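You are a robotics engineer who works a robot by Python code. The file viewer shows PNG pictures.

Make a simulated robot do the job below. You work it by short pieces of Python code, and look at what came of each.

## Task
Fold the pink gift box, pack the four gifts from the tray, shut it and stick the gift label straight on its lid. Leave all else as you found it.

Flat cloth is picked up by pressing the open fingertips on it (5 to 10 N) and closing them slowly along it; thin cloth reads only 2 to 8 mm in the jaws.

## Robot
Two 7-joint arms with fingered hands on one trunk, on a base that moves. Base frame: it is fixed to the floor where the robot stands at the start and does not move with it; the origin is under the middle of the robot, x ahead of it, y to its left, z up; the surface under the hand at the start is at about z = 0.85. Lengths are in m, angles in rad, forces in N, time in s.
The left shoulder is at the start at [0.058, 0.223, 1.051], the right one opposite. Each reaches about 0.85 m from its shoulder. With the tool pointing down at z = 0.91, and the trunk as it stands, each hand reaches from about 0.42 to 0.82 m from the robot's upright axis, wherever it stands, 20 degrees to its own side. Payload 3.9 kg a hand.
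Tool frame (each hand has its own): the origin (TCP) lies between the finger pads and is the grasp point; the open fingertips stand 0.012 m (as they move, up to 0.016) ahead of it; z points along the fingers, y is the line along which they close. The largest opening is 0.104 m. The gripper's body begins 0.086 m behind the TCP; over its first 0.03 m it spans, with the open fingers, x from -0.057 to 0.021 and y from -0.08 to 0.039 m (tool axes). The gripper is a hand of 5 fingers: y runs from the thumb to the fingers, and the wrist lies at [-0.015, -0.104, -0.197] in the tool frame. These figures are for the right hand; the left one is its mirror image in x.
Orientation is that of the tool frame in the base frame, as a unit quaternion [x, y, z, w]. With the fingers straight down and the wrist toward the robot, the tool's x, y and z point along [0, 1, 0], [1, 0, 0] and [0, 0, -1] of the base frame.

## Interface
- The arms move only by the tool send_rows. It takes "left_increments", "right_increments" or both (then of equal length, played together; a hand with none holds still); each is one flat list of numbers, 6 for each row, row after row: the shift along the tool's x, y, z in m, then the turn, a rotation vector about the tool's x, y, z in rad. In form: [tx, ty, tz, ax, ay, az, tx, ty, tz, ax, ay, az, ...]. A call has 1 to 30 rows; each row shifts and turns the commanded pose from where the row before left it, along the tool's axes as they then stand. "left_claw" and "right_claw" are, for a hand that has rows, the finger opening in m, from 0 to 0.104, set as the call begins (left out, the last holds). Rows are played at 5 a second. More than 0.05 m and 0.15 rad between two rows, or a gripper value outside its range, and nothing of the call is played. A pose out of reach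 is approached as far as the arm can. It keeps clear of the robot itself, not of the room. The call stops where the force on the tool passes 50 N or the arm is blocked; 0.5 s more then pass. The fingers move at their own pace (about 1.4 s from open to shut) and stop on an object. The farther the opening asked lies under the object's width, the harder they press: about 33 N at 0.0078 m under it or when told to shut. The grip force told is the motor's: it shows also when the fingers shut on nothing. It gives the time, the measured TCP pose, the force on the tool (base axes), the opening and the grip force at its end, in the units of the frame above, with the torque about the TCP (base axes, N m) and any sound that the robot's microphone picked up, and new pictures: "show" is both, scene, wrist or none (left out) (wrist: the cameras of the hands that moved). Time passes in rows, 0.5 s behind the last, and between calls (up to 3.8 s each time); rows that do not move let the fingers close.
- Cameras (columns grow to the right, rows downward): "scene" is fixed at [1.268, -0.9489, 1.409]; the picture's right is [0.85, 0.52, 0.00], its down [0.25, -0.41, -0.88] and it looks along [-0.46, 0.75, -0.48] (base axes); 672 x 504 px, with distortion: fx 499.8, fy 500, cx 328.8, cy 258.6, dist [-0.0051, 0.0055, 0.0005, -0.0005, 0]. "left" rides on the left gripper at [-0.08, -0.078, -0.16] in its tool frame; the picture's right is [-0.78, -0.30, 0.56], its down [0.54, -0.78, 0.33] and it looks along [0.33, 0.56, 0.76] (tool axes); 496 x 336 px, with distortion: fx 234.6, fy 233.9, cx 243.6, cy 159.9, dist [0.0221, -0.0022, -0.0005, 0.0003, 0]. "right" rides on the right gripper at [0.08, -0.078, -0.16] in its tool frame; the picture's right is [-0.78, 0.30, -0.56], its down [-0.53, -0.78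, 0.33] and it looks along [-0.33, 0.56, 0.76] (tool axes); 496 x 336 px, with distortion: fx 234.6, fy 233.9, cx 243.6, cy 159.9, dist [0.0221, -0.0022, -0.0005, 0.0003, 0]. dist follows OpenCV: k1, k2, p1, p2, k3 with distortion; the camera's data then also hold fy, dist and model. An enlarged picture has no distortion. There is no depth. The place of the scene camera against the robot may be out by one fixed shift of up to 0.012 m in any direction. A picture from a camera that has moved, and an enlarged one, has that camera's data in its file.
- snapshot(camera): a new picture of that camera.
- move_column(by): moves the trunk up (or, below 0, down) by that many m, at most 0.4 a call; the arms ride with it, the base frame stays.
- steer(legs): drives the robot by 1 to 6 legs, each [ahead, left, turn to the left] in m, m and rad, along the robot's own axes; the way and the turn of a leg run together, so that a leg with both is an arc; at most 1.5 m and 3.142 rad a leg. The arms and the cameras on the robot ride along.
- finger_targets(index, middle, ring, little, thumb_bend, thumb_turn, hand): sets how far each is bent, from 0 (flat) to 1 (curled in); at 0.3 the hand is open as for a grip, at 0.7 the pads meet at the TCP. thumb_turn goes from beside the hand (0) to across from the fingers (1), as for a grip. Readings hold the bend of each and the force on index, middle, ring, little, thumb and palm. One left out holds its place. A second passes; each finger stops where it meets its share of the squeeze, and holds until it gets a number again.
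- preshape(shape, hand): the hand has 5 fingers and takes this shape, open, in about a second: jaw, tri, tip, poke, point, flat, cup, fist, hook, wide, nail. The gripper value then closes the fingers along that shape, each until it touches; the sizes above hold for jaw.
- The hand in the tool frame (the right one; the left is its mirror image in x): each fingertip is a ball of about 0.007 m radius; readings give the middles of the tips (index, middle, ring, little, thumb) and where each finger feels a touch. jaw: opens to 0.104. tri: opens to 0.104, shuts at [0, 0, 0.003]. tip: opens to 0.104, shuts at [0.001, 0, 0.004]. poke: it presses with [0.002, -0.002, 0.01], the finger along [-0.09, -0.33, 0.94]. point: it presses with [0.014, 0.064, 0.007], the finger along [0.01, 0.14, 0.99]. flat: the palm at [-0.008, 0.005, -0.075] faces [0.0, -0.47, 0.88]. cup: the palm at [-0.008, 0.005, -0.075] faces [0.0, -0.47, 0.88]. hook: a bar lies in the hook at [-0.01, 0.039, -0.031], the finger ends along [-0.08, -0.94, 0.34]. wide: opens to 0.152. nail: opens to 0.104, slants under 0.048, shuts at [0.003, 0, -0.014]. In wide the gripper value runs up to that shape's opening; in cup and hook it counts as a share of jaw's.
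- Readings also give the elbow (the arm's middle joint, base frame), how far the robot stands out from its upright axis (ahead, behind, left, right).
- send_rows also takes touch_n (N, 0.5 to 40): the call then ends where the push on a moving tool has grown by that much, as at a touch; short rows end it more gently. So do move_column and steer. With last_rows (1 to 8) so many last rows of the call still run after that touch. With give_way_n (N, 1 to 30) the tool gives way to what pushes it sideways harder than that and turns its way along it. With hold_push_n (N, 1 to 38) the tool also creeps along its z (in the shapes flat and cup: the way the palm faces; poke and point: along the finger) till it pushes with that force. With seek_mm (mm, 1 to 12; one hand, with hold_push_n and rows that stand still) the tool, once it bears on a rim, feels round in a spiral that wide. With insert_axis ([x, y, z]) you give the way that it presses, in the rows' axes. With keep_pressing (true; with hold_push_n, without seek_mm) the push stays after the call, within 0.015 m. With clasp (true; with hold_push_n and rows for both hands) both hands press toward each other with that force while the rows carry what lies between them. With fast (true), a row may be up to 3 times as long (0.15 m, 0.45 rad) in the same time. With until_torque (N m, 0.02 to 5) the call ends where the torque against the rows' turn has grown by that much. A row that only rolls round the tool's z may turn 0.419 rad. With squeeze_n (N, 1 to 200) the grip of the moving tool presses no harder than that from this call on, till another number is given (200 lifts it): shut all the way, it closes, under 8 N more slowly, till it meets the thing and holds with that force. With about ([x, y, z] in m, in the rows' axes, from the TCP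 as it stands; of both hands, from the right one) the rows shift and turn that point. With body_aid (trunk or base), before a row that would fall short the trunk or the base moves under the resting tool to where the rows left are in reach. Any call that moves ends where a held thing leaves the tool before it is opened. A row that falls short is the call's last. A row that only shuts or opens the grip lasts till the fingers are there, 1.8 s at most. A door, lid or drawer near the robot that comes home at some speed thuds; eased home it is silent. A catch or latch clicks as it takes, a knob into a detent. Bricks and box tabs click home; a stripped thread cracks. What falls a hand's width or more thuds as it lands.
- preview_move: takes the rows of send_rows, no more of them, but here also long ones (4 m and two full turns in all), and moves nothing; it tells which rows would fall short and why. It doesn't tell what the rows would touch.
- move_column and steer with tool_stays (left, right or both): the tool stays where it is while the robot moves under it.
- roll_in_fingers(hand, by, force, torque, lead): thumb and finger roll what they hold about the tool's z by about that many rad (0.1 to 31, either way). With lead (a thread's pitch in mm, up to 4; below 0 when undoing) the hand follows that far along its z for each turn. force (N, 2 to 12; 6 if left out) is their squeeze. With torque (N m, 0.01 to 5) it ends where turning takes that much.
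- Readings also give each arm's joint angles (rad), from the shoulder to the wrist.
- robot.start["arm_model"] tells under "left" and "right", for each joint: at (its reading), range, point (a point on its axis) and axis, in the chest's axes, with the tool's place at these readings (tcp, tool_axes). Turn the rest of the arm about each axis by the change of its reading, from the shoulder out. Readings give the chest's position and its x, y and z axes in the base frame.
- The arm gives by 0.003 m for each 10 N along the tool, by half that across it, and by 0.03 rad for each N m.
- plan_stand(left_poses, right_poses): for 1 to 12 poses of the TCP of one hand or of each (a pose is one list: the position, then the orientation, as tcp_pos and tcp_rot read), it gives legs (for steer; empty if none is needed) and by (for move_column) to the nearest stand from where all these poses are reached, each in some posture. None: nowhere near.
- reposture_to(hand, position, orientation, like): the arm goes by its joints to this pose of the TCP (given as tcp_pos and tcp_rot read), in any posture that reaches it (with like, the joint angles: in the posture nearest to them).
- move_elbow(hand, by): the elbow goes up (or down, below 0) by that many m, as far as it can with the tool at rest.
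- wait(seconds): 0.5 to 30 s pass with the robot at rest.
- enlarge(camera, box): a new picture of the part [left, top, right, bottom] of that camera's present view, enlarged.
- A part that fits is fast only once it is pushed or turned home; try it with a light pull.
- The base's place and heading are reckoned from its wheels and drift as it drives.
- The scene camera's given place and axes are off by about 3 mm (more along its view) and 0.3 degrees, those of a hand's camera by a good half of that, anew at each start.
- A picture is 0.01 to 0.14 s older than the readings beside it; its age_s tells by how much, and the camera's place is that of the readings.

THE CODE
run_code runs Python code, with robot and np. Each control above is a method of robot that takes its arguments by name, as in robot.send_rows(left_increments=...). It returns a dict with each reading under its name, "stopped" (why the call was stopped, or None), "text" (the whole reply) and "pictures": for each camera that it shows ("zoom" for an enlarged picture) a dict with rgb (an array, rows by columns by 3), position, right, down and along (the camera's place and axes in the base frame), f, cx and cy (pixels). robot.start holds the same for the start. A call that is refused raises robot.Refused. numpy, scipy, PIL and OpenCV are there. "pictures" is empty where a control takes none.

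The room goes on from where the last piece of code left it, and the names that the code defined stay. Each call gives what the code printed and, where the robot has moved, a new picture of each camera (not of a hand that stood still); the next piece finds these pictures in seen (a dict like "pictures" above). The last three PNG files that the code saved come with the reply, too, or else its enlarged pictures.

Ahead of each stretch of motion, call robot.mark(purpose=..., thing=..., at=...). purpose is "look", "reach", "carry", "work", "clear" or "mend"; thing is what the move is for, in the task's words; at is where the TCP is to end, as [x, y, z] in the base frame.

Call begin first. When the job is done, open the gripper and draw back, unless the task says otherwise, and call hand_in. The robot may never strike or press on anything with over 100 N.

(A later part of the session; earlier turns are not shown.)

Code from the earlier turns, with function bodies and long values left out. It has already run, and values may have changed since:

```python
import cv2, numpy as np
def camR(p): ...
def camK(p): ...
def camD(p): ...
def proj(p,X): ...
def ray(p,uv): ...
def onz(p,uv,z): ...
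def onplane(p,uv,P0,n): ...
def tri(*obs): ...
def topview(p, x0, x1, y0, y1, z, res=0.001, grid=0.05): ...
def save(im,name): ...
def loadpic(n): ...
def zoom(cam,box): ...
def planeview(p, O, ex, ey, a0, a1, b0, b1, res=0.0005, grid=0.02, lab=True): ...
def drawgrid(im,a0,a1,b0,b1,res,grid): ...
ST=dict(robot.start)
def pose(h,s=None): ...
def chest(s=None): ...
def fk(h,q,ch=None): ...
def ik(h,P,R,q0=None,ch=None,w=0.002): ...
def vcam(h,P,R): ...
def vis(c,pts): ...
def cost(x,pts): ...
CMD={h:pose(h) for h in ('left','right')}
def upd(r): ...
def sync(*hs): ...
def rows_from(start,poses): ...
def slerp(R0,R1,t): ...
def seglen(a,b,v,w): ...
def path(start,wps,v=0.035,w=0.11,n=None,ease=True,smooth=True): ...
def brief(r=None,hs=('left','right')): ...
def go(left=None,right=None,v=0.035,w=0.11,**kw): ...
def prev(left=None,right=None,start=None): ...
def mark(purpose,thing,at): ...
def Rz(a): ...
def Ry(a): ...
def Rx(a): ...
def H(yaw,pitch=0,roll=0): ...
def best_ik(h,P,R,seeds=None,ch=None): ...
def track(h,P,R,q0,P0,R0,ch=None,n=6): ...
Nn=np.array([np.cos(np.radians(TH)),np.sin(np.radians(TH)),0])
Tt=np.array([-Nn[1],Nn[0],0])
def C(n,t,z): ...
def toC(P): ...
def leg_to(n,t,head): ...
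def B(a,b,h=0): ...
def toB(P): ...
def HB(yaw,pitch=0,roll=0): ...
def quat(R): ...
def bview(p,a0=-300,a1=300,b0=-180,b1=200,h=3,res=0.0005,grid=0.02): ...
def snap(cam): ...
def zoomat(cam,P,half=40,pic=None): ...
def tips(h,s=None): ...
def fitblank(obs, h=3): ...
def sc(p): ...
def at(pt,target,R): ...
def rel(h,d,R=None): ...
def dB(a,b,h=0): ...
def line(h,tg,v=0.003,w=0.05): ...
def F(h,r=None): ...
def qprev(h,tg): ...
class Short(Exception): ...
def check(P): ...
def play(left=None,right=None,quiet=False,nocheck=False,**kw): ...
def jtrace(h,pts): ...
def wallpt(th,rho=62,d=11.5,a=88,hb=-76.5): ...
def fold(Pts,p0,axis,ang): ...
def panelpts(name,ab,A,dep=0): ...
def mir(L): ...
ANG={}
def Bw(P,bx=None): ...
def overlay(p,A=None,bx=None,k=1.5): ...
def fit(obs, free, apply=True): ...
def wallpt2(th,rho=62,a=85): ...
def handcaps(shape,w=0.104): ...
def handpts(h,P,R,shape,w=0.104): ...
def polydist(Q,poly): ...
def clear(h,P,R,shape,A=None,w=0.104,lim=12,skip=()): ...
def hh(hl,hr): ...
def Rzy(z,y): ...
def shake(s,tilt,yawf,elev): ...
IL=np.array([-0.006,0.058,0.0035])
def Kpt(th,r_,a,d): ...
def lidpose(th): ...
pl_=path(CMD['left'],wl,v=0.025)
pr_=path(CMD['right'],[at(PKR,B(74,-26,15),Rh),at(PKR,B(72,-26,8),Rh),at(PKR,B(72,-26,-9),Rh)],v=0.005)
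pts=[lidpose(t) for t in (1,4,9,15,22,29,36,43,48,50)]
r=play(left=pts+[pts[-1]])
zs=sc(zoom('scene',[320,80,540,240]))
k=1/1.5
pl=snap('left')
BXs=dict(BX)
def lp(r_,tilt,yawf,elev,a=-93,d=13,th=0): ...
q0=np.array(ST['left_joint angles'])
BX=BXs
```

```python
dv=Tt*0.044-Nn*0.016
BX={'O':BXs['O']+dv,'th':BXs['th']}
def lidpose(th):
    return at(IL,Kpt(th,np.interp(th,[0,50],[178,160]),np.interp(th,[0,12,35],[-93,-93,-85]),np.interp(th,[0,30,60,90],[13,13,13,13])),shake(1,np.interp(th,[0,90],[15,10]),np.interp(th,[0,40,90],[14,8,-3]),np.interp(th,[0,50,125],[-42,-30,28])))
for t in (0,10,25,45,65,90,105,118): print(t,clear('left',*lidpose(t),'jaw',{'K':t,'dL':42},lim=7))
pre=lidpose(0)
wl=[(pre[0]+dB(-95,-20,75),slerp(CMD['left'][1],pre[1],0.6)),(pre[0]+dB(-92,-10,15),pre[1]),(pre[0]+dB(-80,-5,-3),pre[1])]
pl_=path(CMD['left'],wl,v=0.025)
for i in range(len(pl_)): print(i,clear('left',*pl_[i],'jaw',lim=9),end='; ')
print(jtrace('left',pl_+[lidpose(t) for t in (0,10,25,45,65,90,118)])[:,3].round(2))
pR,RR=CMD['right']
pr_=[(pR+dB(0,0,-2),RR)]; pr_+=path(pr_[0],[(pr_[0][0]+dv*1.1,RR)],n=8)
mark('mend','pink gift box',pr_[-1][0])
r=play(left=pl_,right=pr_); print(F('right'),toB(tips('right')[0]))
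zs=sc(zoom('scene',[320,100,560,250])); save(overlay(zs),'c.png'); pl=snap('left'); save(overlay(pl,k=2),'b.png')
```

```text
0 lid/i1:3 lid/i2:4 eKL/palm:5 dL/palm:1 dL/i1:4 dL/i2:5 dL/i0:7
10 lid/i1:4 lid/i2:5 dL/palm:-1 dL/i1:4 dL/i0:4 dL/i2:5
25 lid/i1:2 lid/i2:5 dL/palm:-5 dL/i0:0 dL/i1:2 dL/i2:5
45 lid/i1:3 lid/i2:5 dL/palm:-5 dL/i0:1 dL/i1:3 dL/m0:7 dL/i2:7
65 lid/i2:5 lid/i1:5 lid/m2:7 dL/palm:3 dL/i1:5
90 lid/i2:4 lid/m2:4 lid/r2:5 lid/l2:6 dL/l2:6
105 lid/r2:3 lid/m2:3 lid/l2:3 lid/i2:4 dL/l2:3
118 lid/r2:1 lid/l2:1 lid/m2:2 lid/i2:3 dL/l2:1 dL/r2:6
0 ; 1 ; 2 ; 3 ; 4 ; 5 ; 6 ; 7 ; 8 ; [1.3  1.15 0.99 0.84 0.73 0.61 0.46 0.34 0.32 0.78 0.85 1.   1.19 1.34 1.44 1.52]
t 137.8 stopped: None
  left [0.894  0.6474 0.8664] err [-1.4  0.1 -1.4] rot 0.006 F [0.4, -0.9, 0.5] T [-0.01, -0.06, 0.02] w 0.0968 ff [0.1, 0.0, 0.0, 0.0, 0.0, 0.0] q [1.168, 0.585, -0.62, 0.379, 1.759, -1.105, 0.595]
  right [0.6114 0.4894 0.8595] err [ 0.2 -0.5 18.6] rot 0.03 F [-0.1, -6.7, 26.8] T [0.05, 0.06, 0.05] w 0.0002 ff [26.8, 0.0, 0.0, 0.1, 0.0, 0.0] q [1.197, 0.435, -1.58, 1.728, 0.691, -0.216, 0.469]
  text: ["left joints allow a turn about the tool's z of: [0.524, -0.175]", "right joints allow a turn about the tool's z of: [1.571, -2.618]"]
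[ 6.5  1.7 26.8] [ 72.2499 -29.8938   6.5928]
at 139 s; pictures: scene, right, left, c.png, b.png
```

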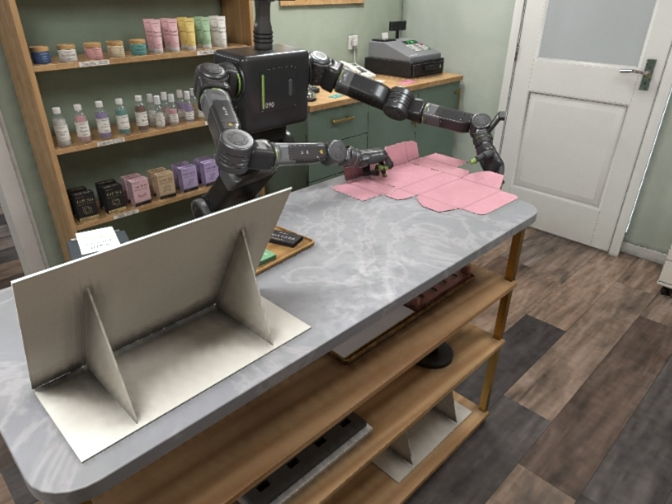

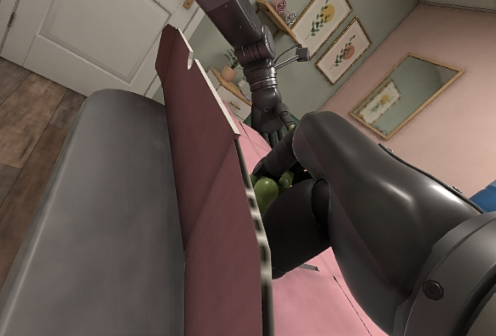

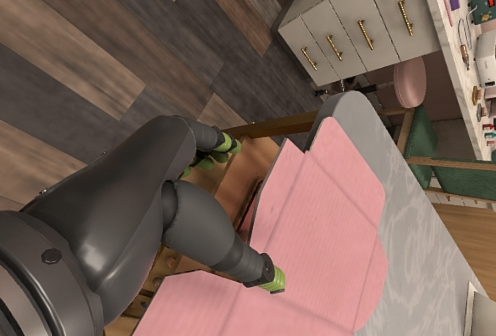

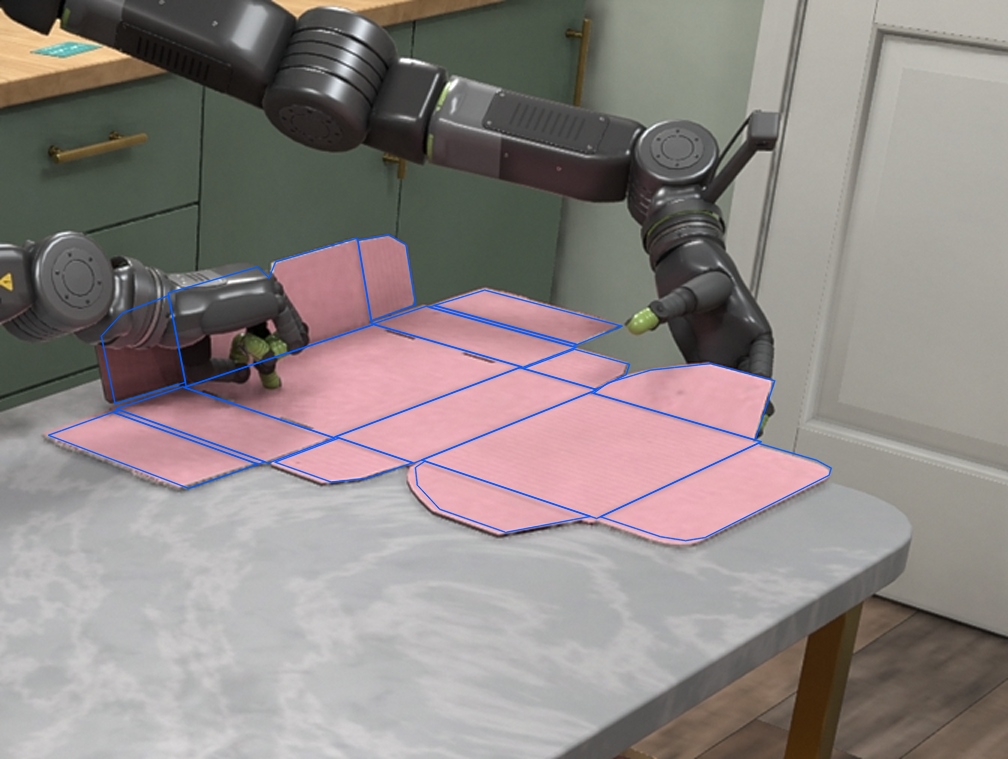

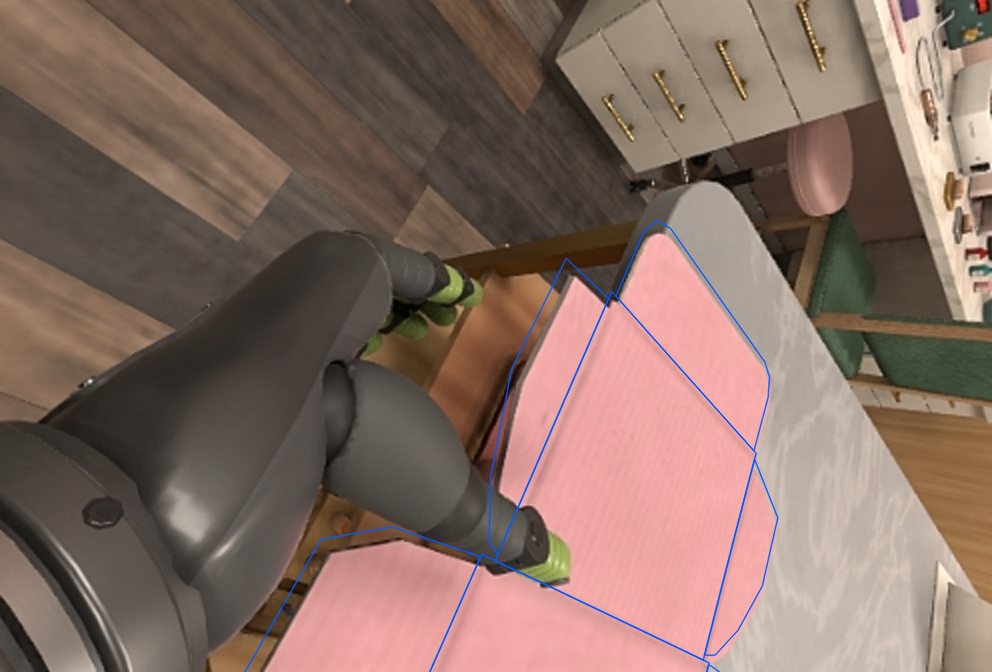

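```python
BX={'O':B(3,-1,0),'th':BX['th']}
def lidpose(th):
    return at(IL,Kpt(th,np.interp(th,[0,50],[178,160]),np.interp(th,[0,6,20,35],[-95,-94,-87,-85]),np.interp(th,[0,30,60,90],[12,11,11,11])),shake(1,np.interp(th,[0,20,90],[15,12,10]),np.interp(th,[0,30,90],[14,6,-3]),np.interp(th,[0,50,125],[-42,-30,28])))
pre=lidpose(0)
pts=path(CMD['left'],[(pre[0]+dB(0,0,-3),pre[1])],v=0.02)+[lidpose(t) for t in (0.5,3,7,12,18,24,30,34,35)]
mark('work','pink gift box back wall',lidpose(118)[0])
r=play(left=pts+[pts[-1]]); print(F('left'),F('right'),r.get('left_touch'),toB(tips('left')[0]))
ANG['K']=35
zs=sc(zoom('scene',[320,80,560,250])); save(overlay(zs),'c.png')
```

```text
t 142.9 stopped: None
  left [0.8369 0.581  0.9642] err [0.2 1.3 0.6] rot 0.006 F [0.5, 1.1, -1.3] T [-0.02, 0.05, 0.08] w 0.0985 ff [2.3, 0.0, 0.0, 0.0, 0.0, 0.5] q [1.025, 0.764, -0.628, 1.026, 1.833, -1.075, 0.866]
  text: ["left joints allow a turn about the tool's z of: [1.222, -0.873]"]
[-1.2  0.2 -1.3] [ 7.1 -0.2 25. ] [[-0.0078, 0.0437, -0.014], None, None, None, None] [-87.3292 218.3928  87.8398]
at 143 s; pictures: scene, left, c.png
```

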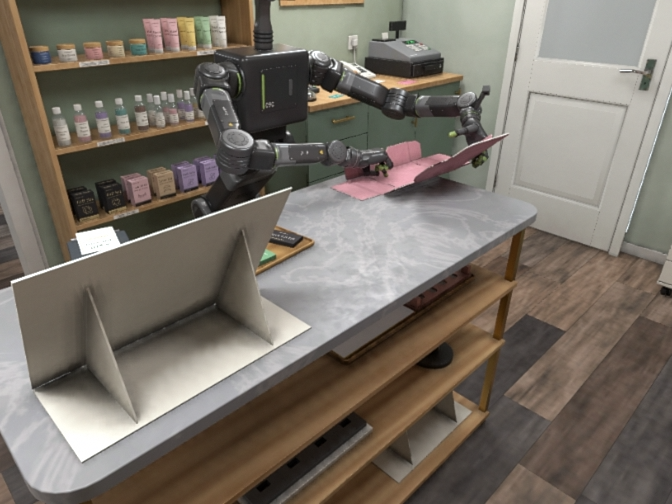

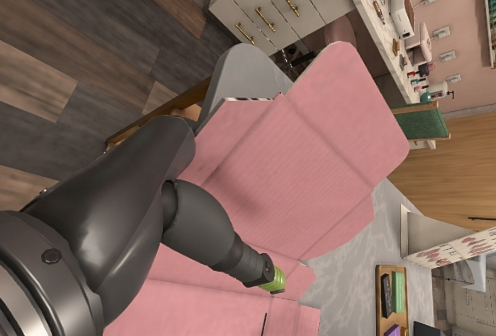

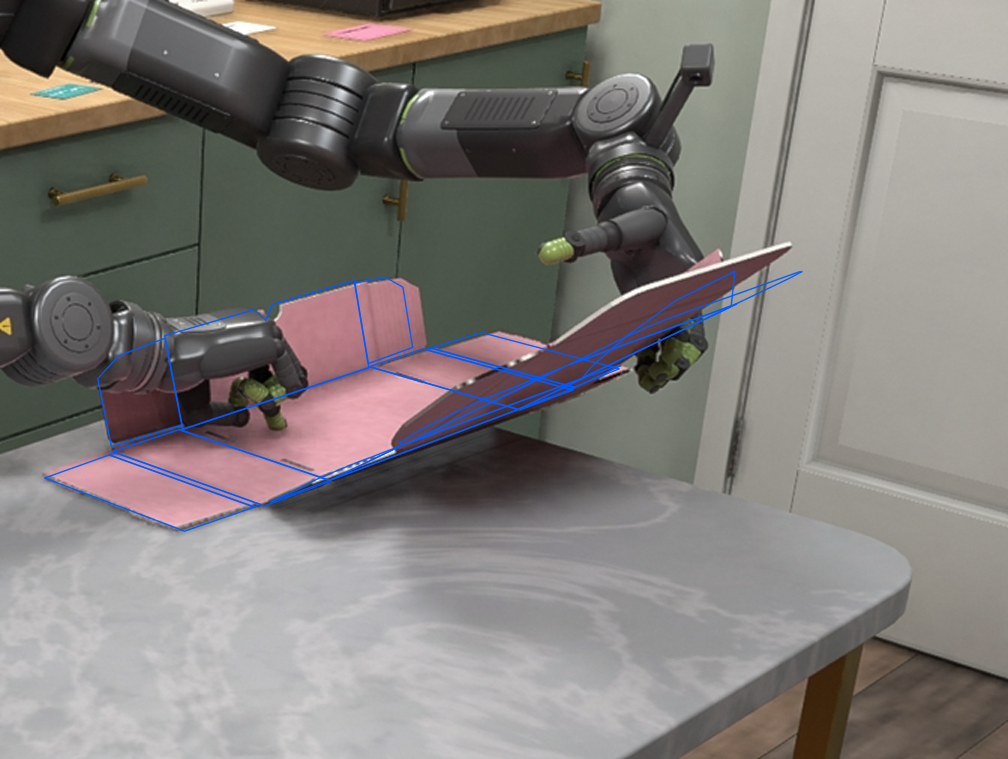

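```python
pts=[lidpose(t) for t in (38,45,54,63,72,81,89,97,104,109,111)]
r=play(left=pts+[pts[-1]]); print(F('left'),F('right'),r.get('left_touch'),ST['right_finger forces'],toB(tips('left')[:4]))
ANG['K']=108; ANG['lid']=8
zs=sc(zoom('scene',[300,30,540,220])); save(overlay(zs),'c.png')
```

```text
t 146.9 stopped: None
  left [0.657  0.6476 0.9831] err [-0.8  0.2 -0.5] rot 0.009 F [0.6, 0.3, 0.4] T [0.04, -0.01, 0.02] w 0.1007 ff [1.2, 0.1, 0.0, 0.1, 0.0, 0.0] q [0.201, 0.853, 0.087, 1.553, 2.353, -1.105, -0.14]
  text: ["left joints allow a turn about the tool's z of: [1.396, -2.618]"]
[-0.5  0.5  0.4] [ 7.1  1.  22.7] [[-0.0044, 0.041, 0.0066], None, None, None, None] [23.6, 0.1, 0.0, 0.1, 0.0, 0.1] [[ -84.6347   17.0068  151.1423]
 [ -86.8307   35.148   138.7153]
 [ -93.3885   41.1888  124.6998]
 [-115.9229   43.1517  111.5652]]
at 147 s; pictures: scene, left, c.png
```

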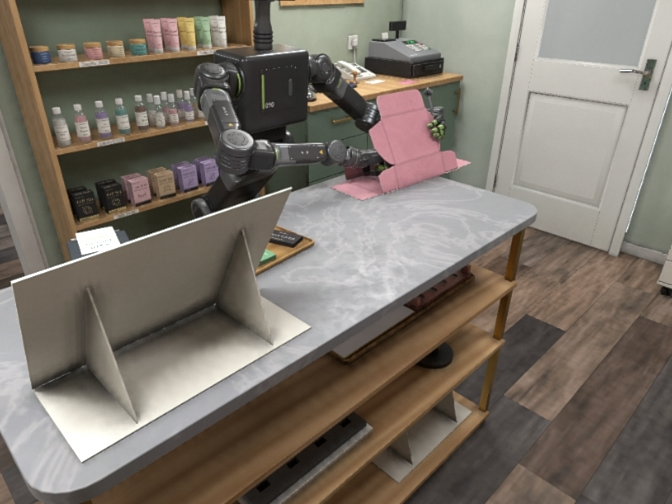

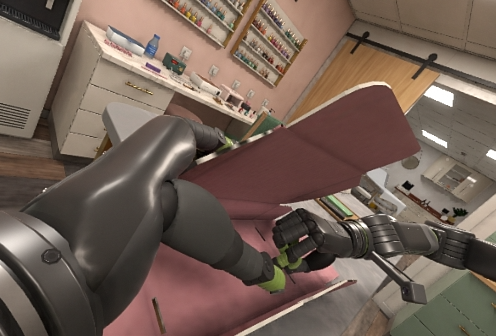

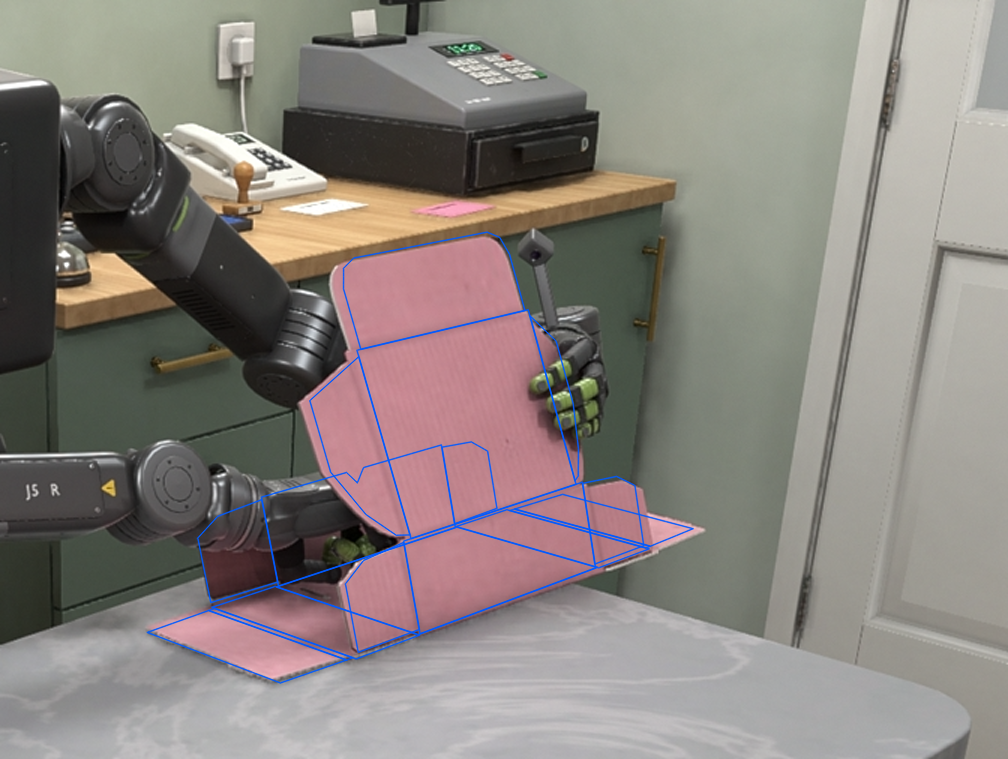

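```python
k=1/1.5; pl=snap('left')
fit([(zs,(415*k,634*k),'K',(116,76.5),1.5),(zs,(596*k,571*k),'K',(-116,76.5),1.5),(zs,(401*k,541*k),'K',(116,150),3),(zs,(583*k,484*k),'K',(-116,150),3),(zs,(349*k,352*k),'lid',(107,299),3),(zs,(526*k,311*k),'lid',(-107,299),3),(zs,(301*k,404*k),'dR',(172,271),3),(zs,(275*k,681*k),'R3',(270.5,72)),(zs,(147*k,631*k),'R3',(270.5,-72))],['K','lid','pose'])
for K in (ANG['K'],ANG['K']+6,ANG['K']+12,ANG['K']+18): print(round(K),clear('right',*pose('right'),'poke',{'K':K},lim=30,skip=('base','F','eFR','R1','R2','R3')))
print(ST['left_fingertips'],ST['left_bend'])
save(zoom('left',[240,150,440,310])['rgb'],'a.png')
```

```text
fit {'K': 110.3, 'lid': 8.0} [ 2.4  2.2 -1. ] res [2.4 2.1 0.5 0.8 0.4 1.4 2.  1.3 2.8]
110 lid/palm:20 lid/l0:23 dR/palm:19 dR/l0:22 table/i2:1
116 K/l0:27 K/palm:28 K/l1:30 eKR/l0:28 eKR/palm:29 lid/palm:10 lid/l0:13 lid/r0:19 lid/l1:29 dR/palm:7 dR/l0:10 dR/r0:19 dR/cuff:29 dR/l1:30 table/i2:1
122 K/l0:20 K/l1:22 K/palm:24 eKR/l0:22 eKR/palm:25 eKR/l1:27 lid/palm:0 lid/l0:3 lid/r0:6 lid/m0:17 lid/l1:20 dR/palm:-4 dR/l0:-1 dR/r0:6 dR/cuff:15 dR/m0:20 dR/l1:21 table/i2:1
128 K/l0:13 K/l1:15 K/palm:22 K/r0:25 K/l2:27 K/r1:27 eKR/l0:17 eKR/l1:21 eKR/palm:23 eKR/l2:28 lid/palm:-10 lid/r0:-7 lid/l0:-4 lid/m0:3 lid/l1:11 lid/i0:17 dR/palm:-13 dR/l0:-9 dR/r0:-6 dR/cuff:-1 dR/m0:8 table/i2:1
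[[-0.0063, 0.046, 0.0054], [0.0111, 0.0596, 0.0046], [0.0271, 0.0608, 0.0003], [0.0435, 0.0569, -0.0197], [0.0, -0.0601, 0.0027]] [0.38, 0.3, 0.3, 0.32, 0.3, 0.97]
at 147 s; pictures: a.png
```

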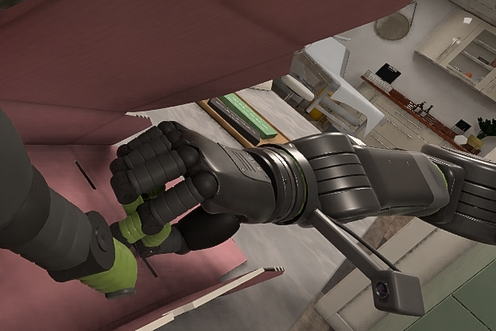

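```python
p0_=CMD['left'][0]; off=p0_-lidpose(111)[0]; print(toB(off+BX['O']))
pts=[(lidpose(t)[0]+off,lidpose(t)[1]) for t in (114,119,123,124)]
r=play(left=pts+[pts[-1]]); print(F('left'),F('right'),r.get('left_touch'),ST['right_finger forces'])
ANG['K']=123
zs=sc(zoom('scene',[300,30,540,220])); save(overlay(zs),'a.png')
mark('clear','pink gift box back wall',lidpose(35)[0])
r=play(left=[lidpose(t) for t in (121,114,105,96,87,78,69,60,52,45,39,35,33)],left_claw=0.104); print(F('left'),r.get('left_touch'))
ANG['K']=48; ANG['lid']=2
zs=sc(zoom('scene',[320,60,560,240])); save(overlay(zs),'c.png')
```

```text
[-1.9148 -3.8635  0.    ]
t 148.1 stopped: None
  left [0.6308 0.6576 0.9599] err [-0.   0.7 -0.2] rot 0.013 F [2.9, 0.6, 3.4] T [-0.02, 0.01, 0.06] w 0.1014 ff [4.2, 0.0, 0.1, 0.1, 0.0, 0.0] q [0.134, 0.77, 0.161, 1.515, 2.409, -1.232, -0.379]
  text: ["left joints allow a turn about the tool's z of: [1.222, -2.967]"]
[-1.4  2.6  3.4] [ 6.1 -1.  22.6] [[-0.0059, 0.0432, -0.0157], None, None, None, None] [28.0, 0.0, 0.0, 4.8, 0.0, 0.8]
t 151.5 stopped: None
  left [0.8437 0.5719 0.9576] err [ 1.5 -0.7 -1.8] rot 0.002 F [1.2, 1.1, 0.4] T [-0.01, -0.01, -0.07] w 0.1028 ff [0.0, 0.0, 0.0, 0.0, 0.4, 1.4] q [1.047, 0.73, -0.642, 0.977, 1.826, -1.084, 0.841]
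  text: ["left joints allow a turn about the tool's z of: [1.047, -0.873]"]
[-1.4  0.8  0.4] [None, None, None, None, [-0.0096, -0.0159, -0.091]]
at 152 s; pictures: scene, left, a.png, c.png
```

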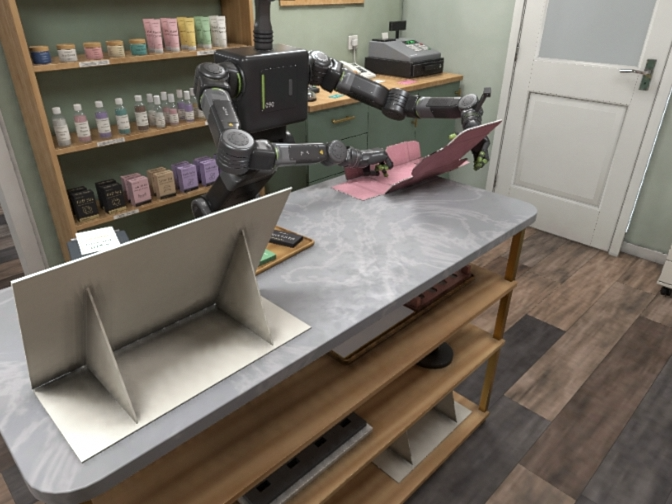

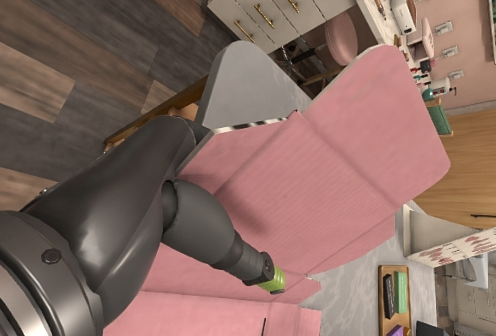

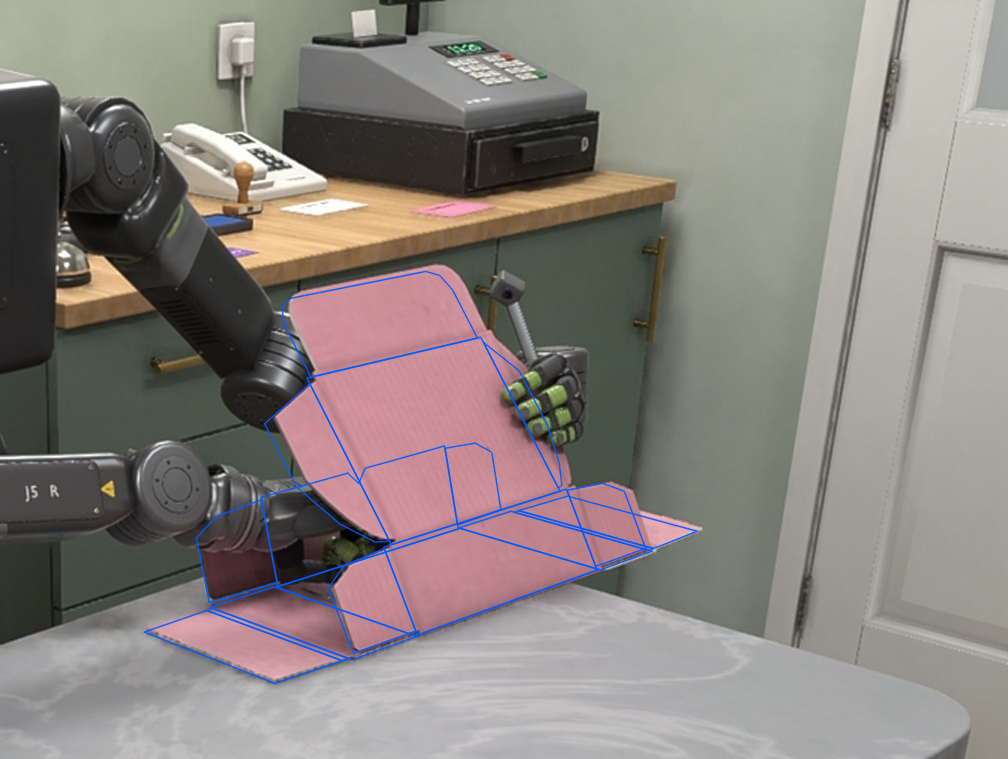

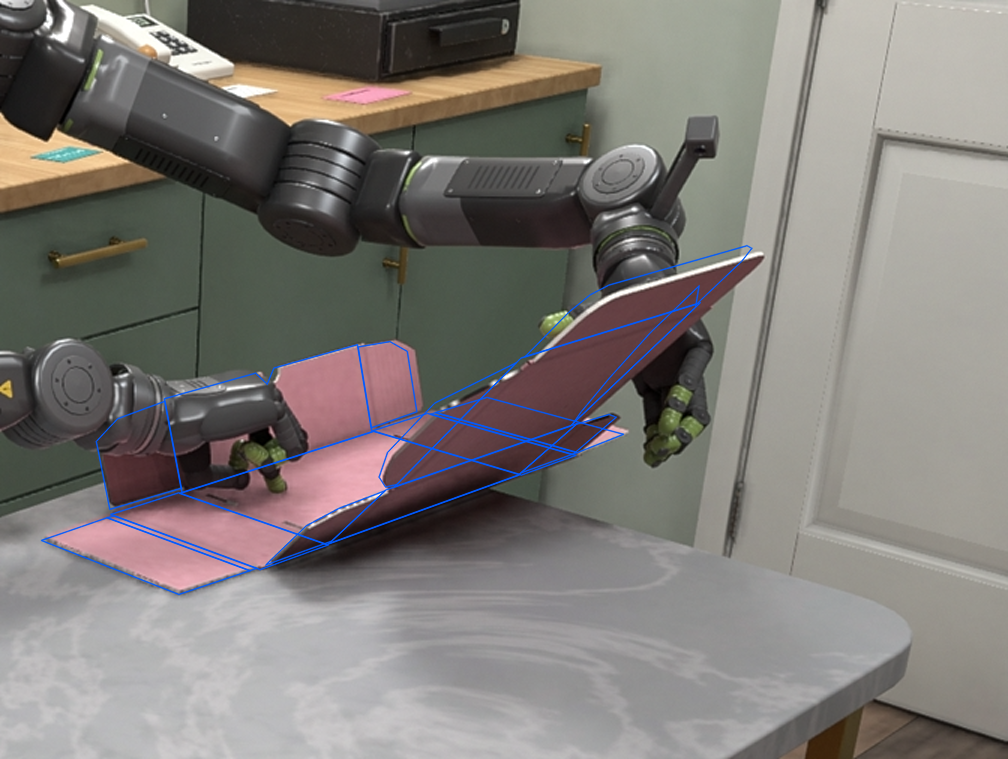

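```python
pL,RL=CMD['left']; pR,RR=CMD['right']
dv=-Tt*0.075+Nn*0.012
pl_=path(CMD['left'],[(pL+dB(-30,-6,2),RL),(pL+dB(-62,-40,-15),slerp(RL,shake(1,20,5,-42),0.7))],n=8)
pr_=[CMD['right']]*2+path(CMD['right'],[(pR+dv*1.08,RR)],n=9)
mark('clear','pink gift box back wall',pl_[-1][0])
r=play(left=pl_,right=pr_); print(F('left'),F('right'))
BX={'O':BX['O']+dv,'th':BX['th']}
ANG.update(K=47,lid=1,dL=28)
zs=sc(zoom('scene',[300,60,540,240])); save(overlay(zs),'c.png'); pl=snap('left'); save(overlay(pl,k=2),'b.png')
```

```text
t 155.0 stopped: None
  left [0.8219 0.6432 0.9436] err [ 0.2 -0.3 -0.8] rot 0.004 F [-0.6, 1.4, 0.9] T [-0.02, 0.03, -0.01] w 0.1028 ff [0.0, 0.0, 0.0, 0.0, 0.0, 0.1] q [1.025, 0.885, -0.681, 1.042, 1.843, -1.155, 0.859]
  right [0.6024 0.4157 0.8565] err [-1.2  7.5 15.6] rot 0.043 F [2.9, 10.5, 22.9] T [0.25, -0.08, 0.04] w 0.0002 ff [23.4, 0.0, 0.0, 0.0, 0.1, 0.1] q [1.346, 0.623, -1.777, 1.778, 0.787, 0.003, 0.459]
  text: ["left joints allow a turn about the tool's z of: [1.222, -0.873]", "right joints allow a turn about the tool's z of: [2.094, -4.887]"]
[-1.2 -1.   0.9] [-10.9  -0.2  22.9]
at 155 s; pictures: scene, right, left, c.png, b.png
```

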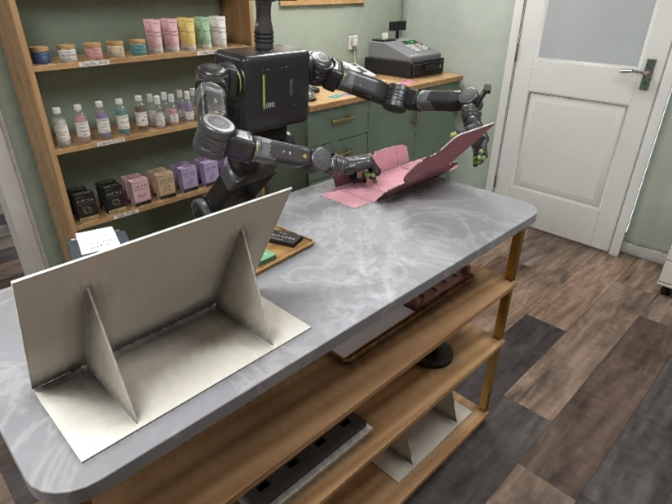

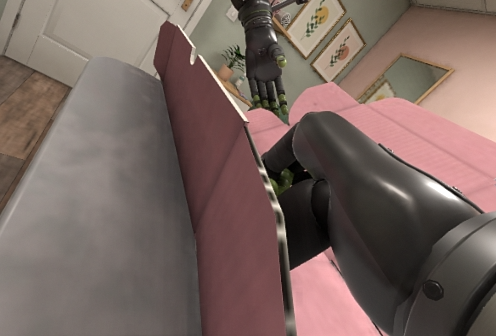

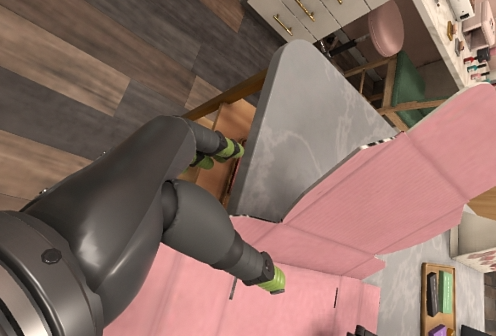

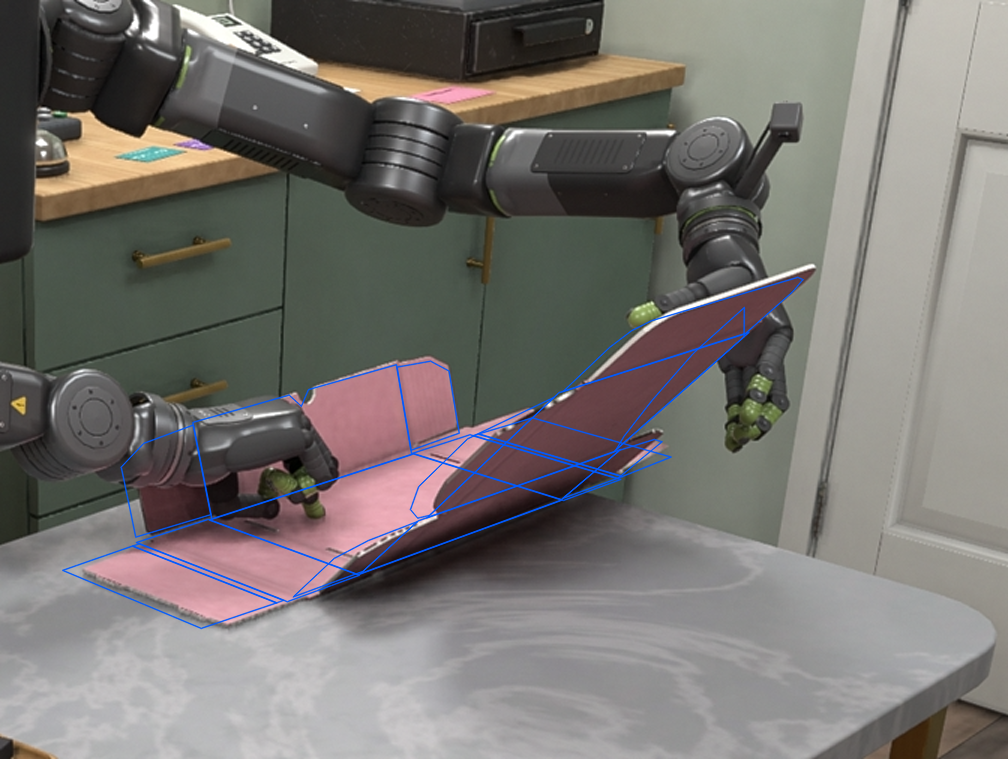

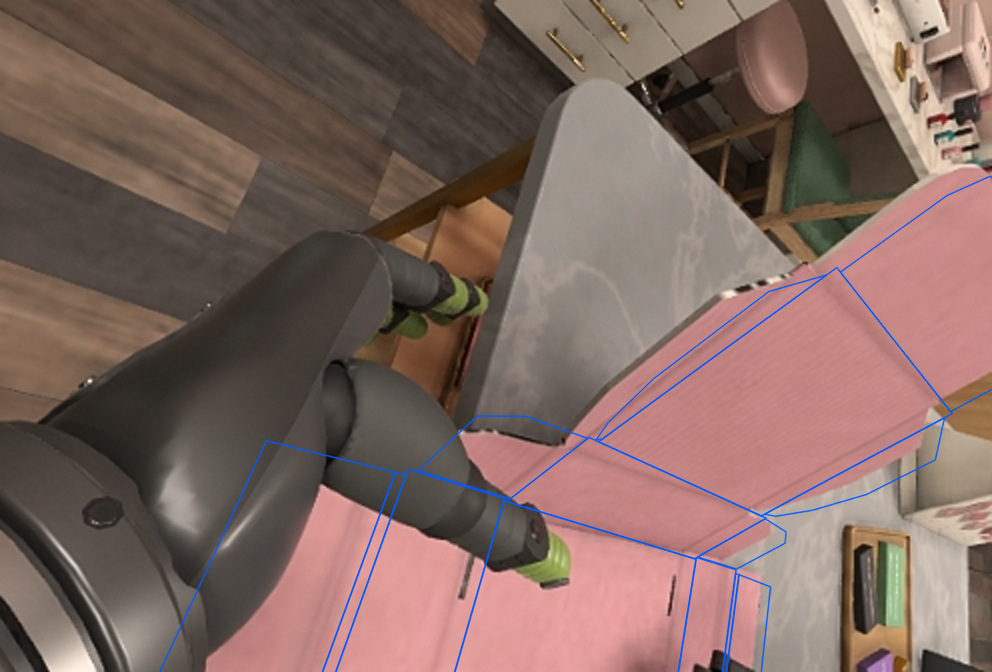

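```python
k=1/1.5; pr=snap('right')
zl=zoom('left',[190,120,400,336]); save(zl['rgb'],'a.png')
fit([(zs,(228*k,624*k),'R3',(270.5,72)),(zs,(83*k,572*k),'R3',(270.5,-72)),(zs,(445*k,458*k),'base',(-112.7,-40.7)),(zs,(398*k,363*k),'F',(-116,-151)),(zs,(437*k,516*k),'K',(116,150),1.5),(zs,(588*k,381*k),'lid',(107,299),1.5),(pl,(335.5,297),'base',(112.7,40.7)),(pl,(233,288),'base',(-112.7,40.7)),(pl,(283,222),'K',(-116,150)),(pl,(361.5,148.5),'dL',(-172,271)),(pl,(403,132),'lid',(-107,299)),(pr,(246,122),'F',(116,-151))],['K','lid','dL','F','pose'])
print(toC(BX['O']),BX['th'],toB(tips('right')[0]))
save(overlay(zs),'c.png'); save(overlay(pl,k=2),'b.png')
```

```text
fit {'K': 47.7, 'lid': 0.6, 'dL': 26.4, 'F': 73.6} [-15.2  -4.3   2.9] res [1.4 2.1 2.  3.6 2.6 2.8 2.9 1.4 3.5 3.  3.2 1.1]
[0.5084 0.6329 0.85  ] -13.825001036389676 [ 70.9807 -27.3134   6.5715]
at 155 s; pictures: a.png, c.png, b.png
```

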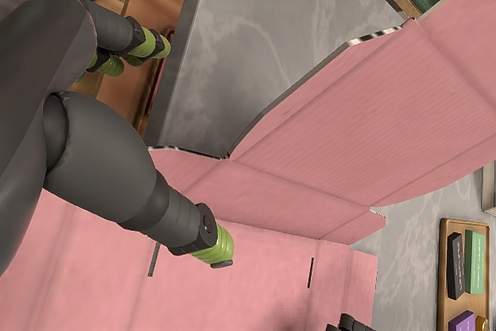

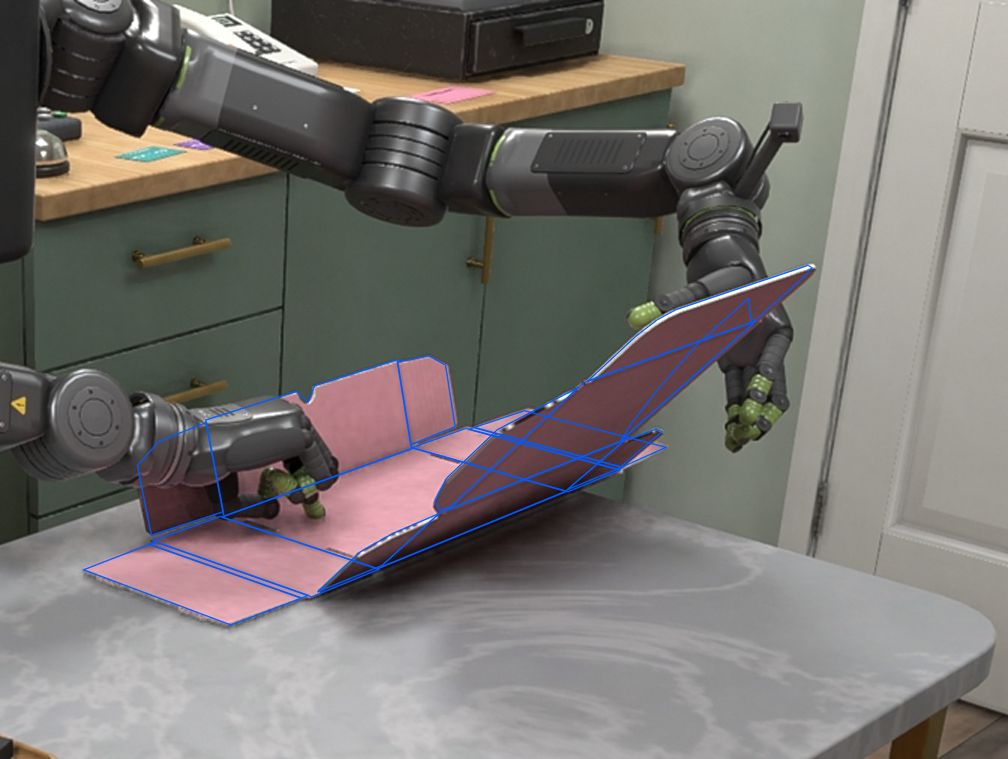

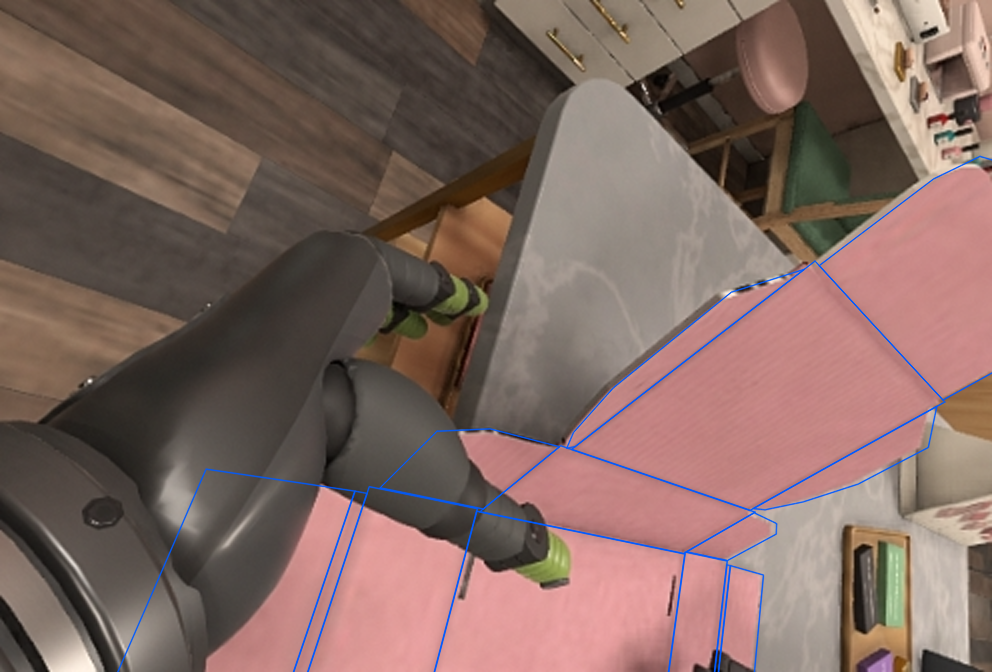

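```python
ML=np.array([0.011,0.0596,0.0046])
def earpose(e,K=None,r_=52,s_=50,d_=9,tau=0,sig=15,sgn=-1,pt=ML,dK=0):
    K=np.radians((ANG['K'] if K is None else K)+dK); u=np.array([0,np.cos(K),np.sin(K)]); nr=np.array([0,-np.sin(K),np.cos(K)]); ao=np.array([sgn,0,0.])
    e_=np.radians(e); d=ao*np.cos(e_)+nr*np.sin(e_); o=-nr*np.cos(e_)+ao*np.sin(e_)
    c=np.array([sgn*116,76.5,1.5])+r_*u+s_*d+d_*o
    K0=np.radians(ANG['K']); u=np.array([0,np.cos(K0),np.sin(K0)]); nr=np.array([0,-np.sin(K0),np.cos(K0)])
    t,sg=np.radians([tau,sig]); z=np.cos(sg)*(-ao*np.cos(t)-nr*np.sin(t))-np.sin(sg)*u; y=-(nr*np.cos(t)-ao*np.sin(t))
    return at(pt,B(*c),Rzy(z,y))
def dKf(e): return np.interp(e,[0,15,45,90,130,160],[0,7,6,0,-7,-12])
def ep_(e): return earpose(e,r_=np.interp(e,[0,60,150],[52,48,46]),s_=np.interp(e,[0,40,150],[52,48,50]),d_=np.interp(e,[0,30],[11,9]),tau=np.interp(e,[0,60,150],[4,8,15]),sig=np.interp(e,[0,90],[18,15]),dK=dKf(e))
es=(0,15,30,50,70,90,110,130,145,155)
for e in es: print(e,clear('left',*ep_(e),'jaw',{'eKL':e,'K':ANG['K']+dKf(e)},lim=8),hh((*ep_(e),'jaw'),(*pose('right'),'poke'))[0])
pre=ep_(0); wl=[(pre[0]+dB(-42,10,12),pre[1]),(pre[0]+dB(-25,4,-3),pre[1]),(pre[0]+dB(0,3,-3),pre[1])]
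pl_=path(CMD['left'],wl,v=0.02)
for i in range(len(pl_)): print(i,clear('left',*pl_[i],'jaw',lim=9),end='; ')
print(jtrace('left',pl_+[ep_(e) for e in es])[:,[3,5,7]].round(2).T)
```

```text
0 eKL/r2:1 eKL/m2:2 eKL/i2:2 eKL/l2:3 eKL/m1:4 eKL/r1:5 241
15 eKL/r2:0 eKL/m2:1 eKL/i2:2 eKL/l2:5 eKL/m1:8 238
30 eKL/i2:-1 eKL/m2:0 eKL/r2:2 232
50 eKL/i2:-3 eKL/m2:0 eKL/r2:5 222
70 eKL/i2:-4 eKL/m2:0 eKL/r2:7 209
90 eKL/i2:-5 eKL/m2:0 eKL/r2:8 194
110 eKL/i2:-5 eKL/m2:-1 eKL/r2:7 177
130 eKL/i2:-3 eKL/m2:-1 eKL/r2:5 159
145 eKL/i2:-2 eKL/m2:-1 eKL/r2:3 eKL/i1:7 147
155 eKL/m2:-1 eKL/i2:-1 eKL/r2:2 eKL/m1:6 eKL/i1:6 141
0 ; 1 ; 2 ; 3 eKL/m2:7; 4 eKL/r2:5 eKL/m2:6 eKL/i2:6 eKL/m1:9; 5 eKL/r2:5 eKL/m2:6 eKL/l2:6 eKL/i2:6 eKL/m1:8; [[ 1.    0.93  0.88  0.96  1.03  1.05  1.07  1.21  1.31  1.43  1.52  1.6   1.64  1.66  1.66  1.65]
 [-1.22 -1.35 -1.43 -1.38 -1.34 -1.33 -1.33 -1.3  -1.26 -1.21 -1.17 -1.12 -1.1  -1.09 -1.08 -1.07]
 [ 0.    0.01  0.01  0.    0.    0.    0.    0.01  0.    0.    0.    0.    0.    0.    0.    0.  ]]
at 155 s; pictures: none, as the robot has not moved
```

```python
def ep_(e): return earpose(e,r_=np.interp(e,[0,60,150],[52,46,44]),s_=np.interp(e,[0,40,150],[52,48,50]),d_=np.interp(e,[0,30],[11,9]),tau=np.interp(e,[0,60,150],[4,8,15]),sig=np.interp(e,[0,60],[18,9]),dK=dKf(e))
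mark('work','pink gift box back left ear',ep_(155)[0])
pts=pl_+[ep_(e) for e in (2,10,22,36,52,68,84,100,116,130,142,151,155)]
r=play(left=pts+[pts[-1]]); print(F('left'),F('right'),r.get('left_touch'))
ANG['eKL']=150; K0=ANG['K']
zs=sc(zoom('scene',[300,60,540,240])); save(overlay(zs,{**ANG,'K':K0-10}),'c.png'); pl=snap('left'); save(overlay(pl,{**ANG,'K':K0-10},k=2),'b.png'); pr=snap('right'); save(zoom('right',[200,40,340,190])['rgb'],'a.png')
```

```text
t 159.2 stopped: None
  left [0.7223 0.5302 0.9478] err [ 0.4 -2.3 -1.2] rot 0.004 F [-0.6, 0.5, 0.7] T [0.01, -0.02, 0.05] w 0.1028 ff [0.0, 0.8, 0.1, 0.0, 0.0, 0.0] q [0.871, 1.009, -0.766, 1.709, 1.576, -0.899, 1.557]
  text: ["left joints allow a turn about the tool's z of: [2.618, -1.92]"]
[-0.3 -0.7  0.7] [-10.    2.8  27. ] [None, [0.0145, 0.0609, 0.0119], None, None, None]
at 159 s; pictures: scene, right, left, c.png, b.png, a.png
```

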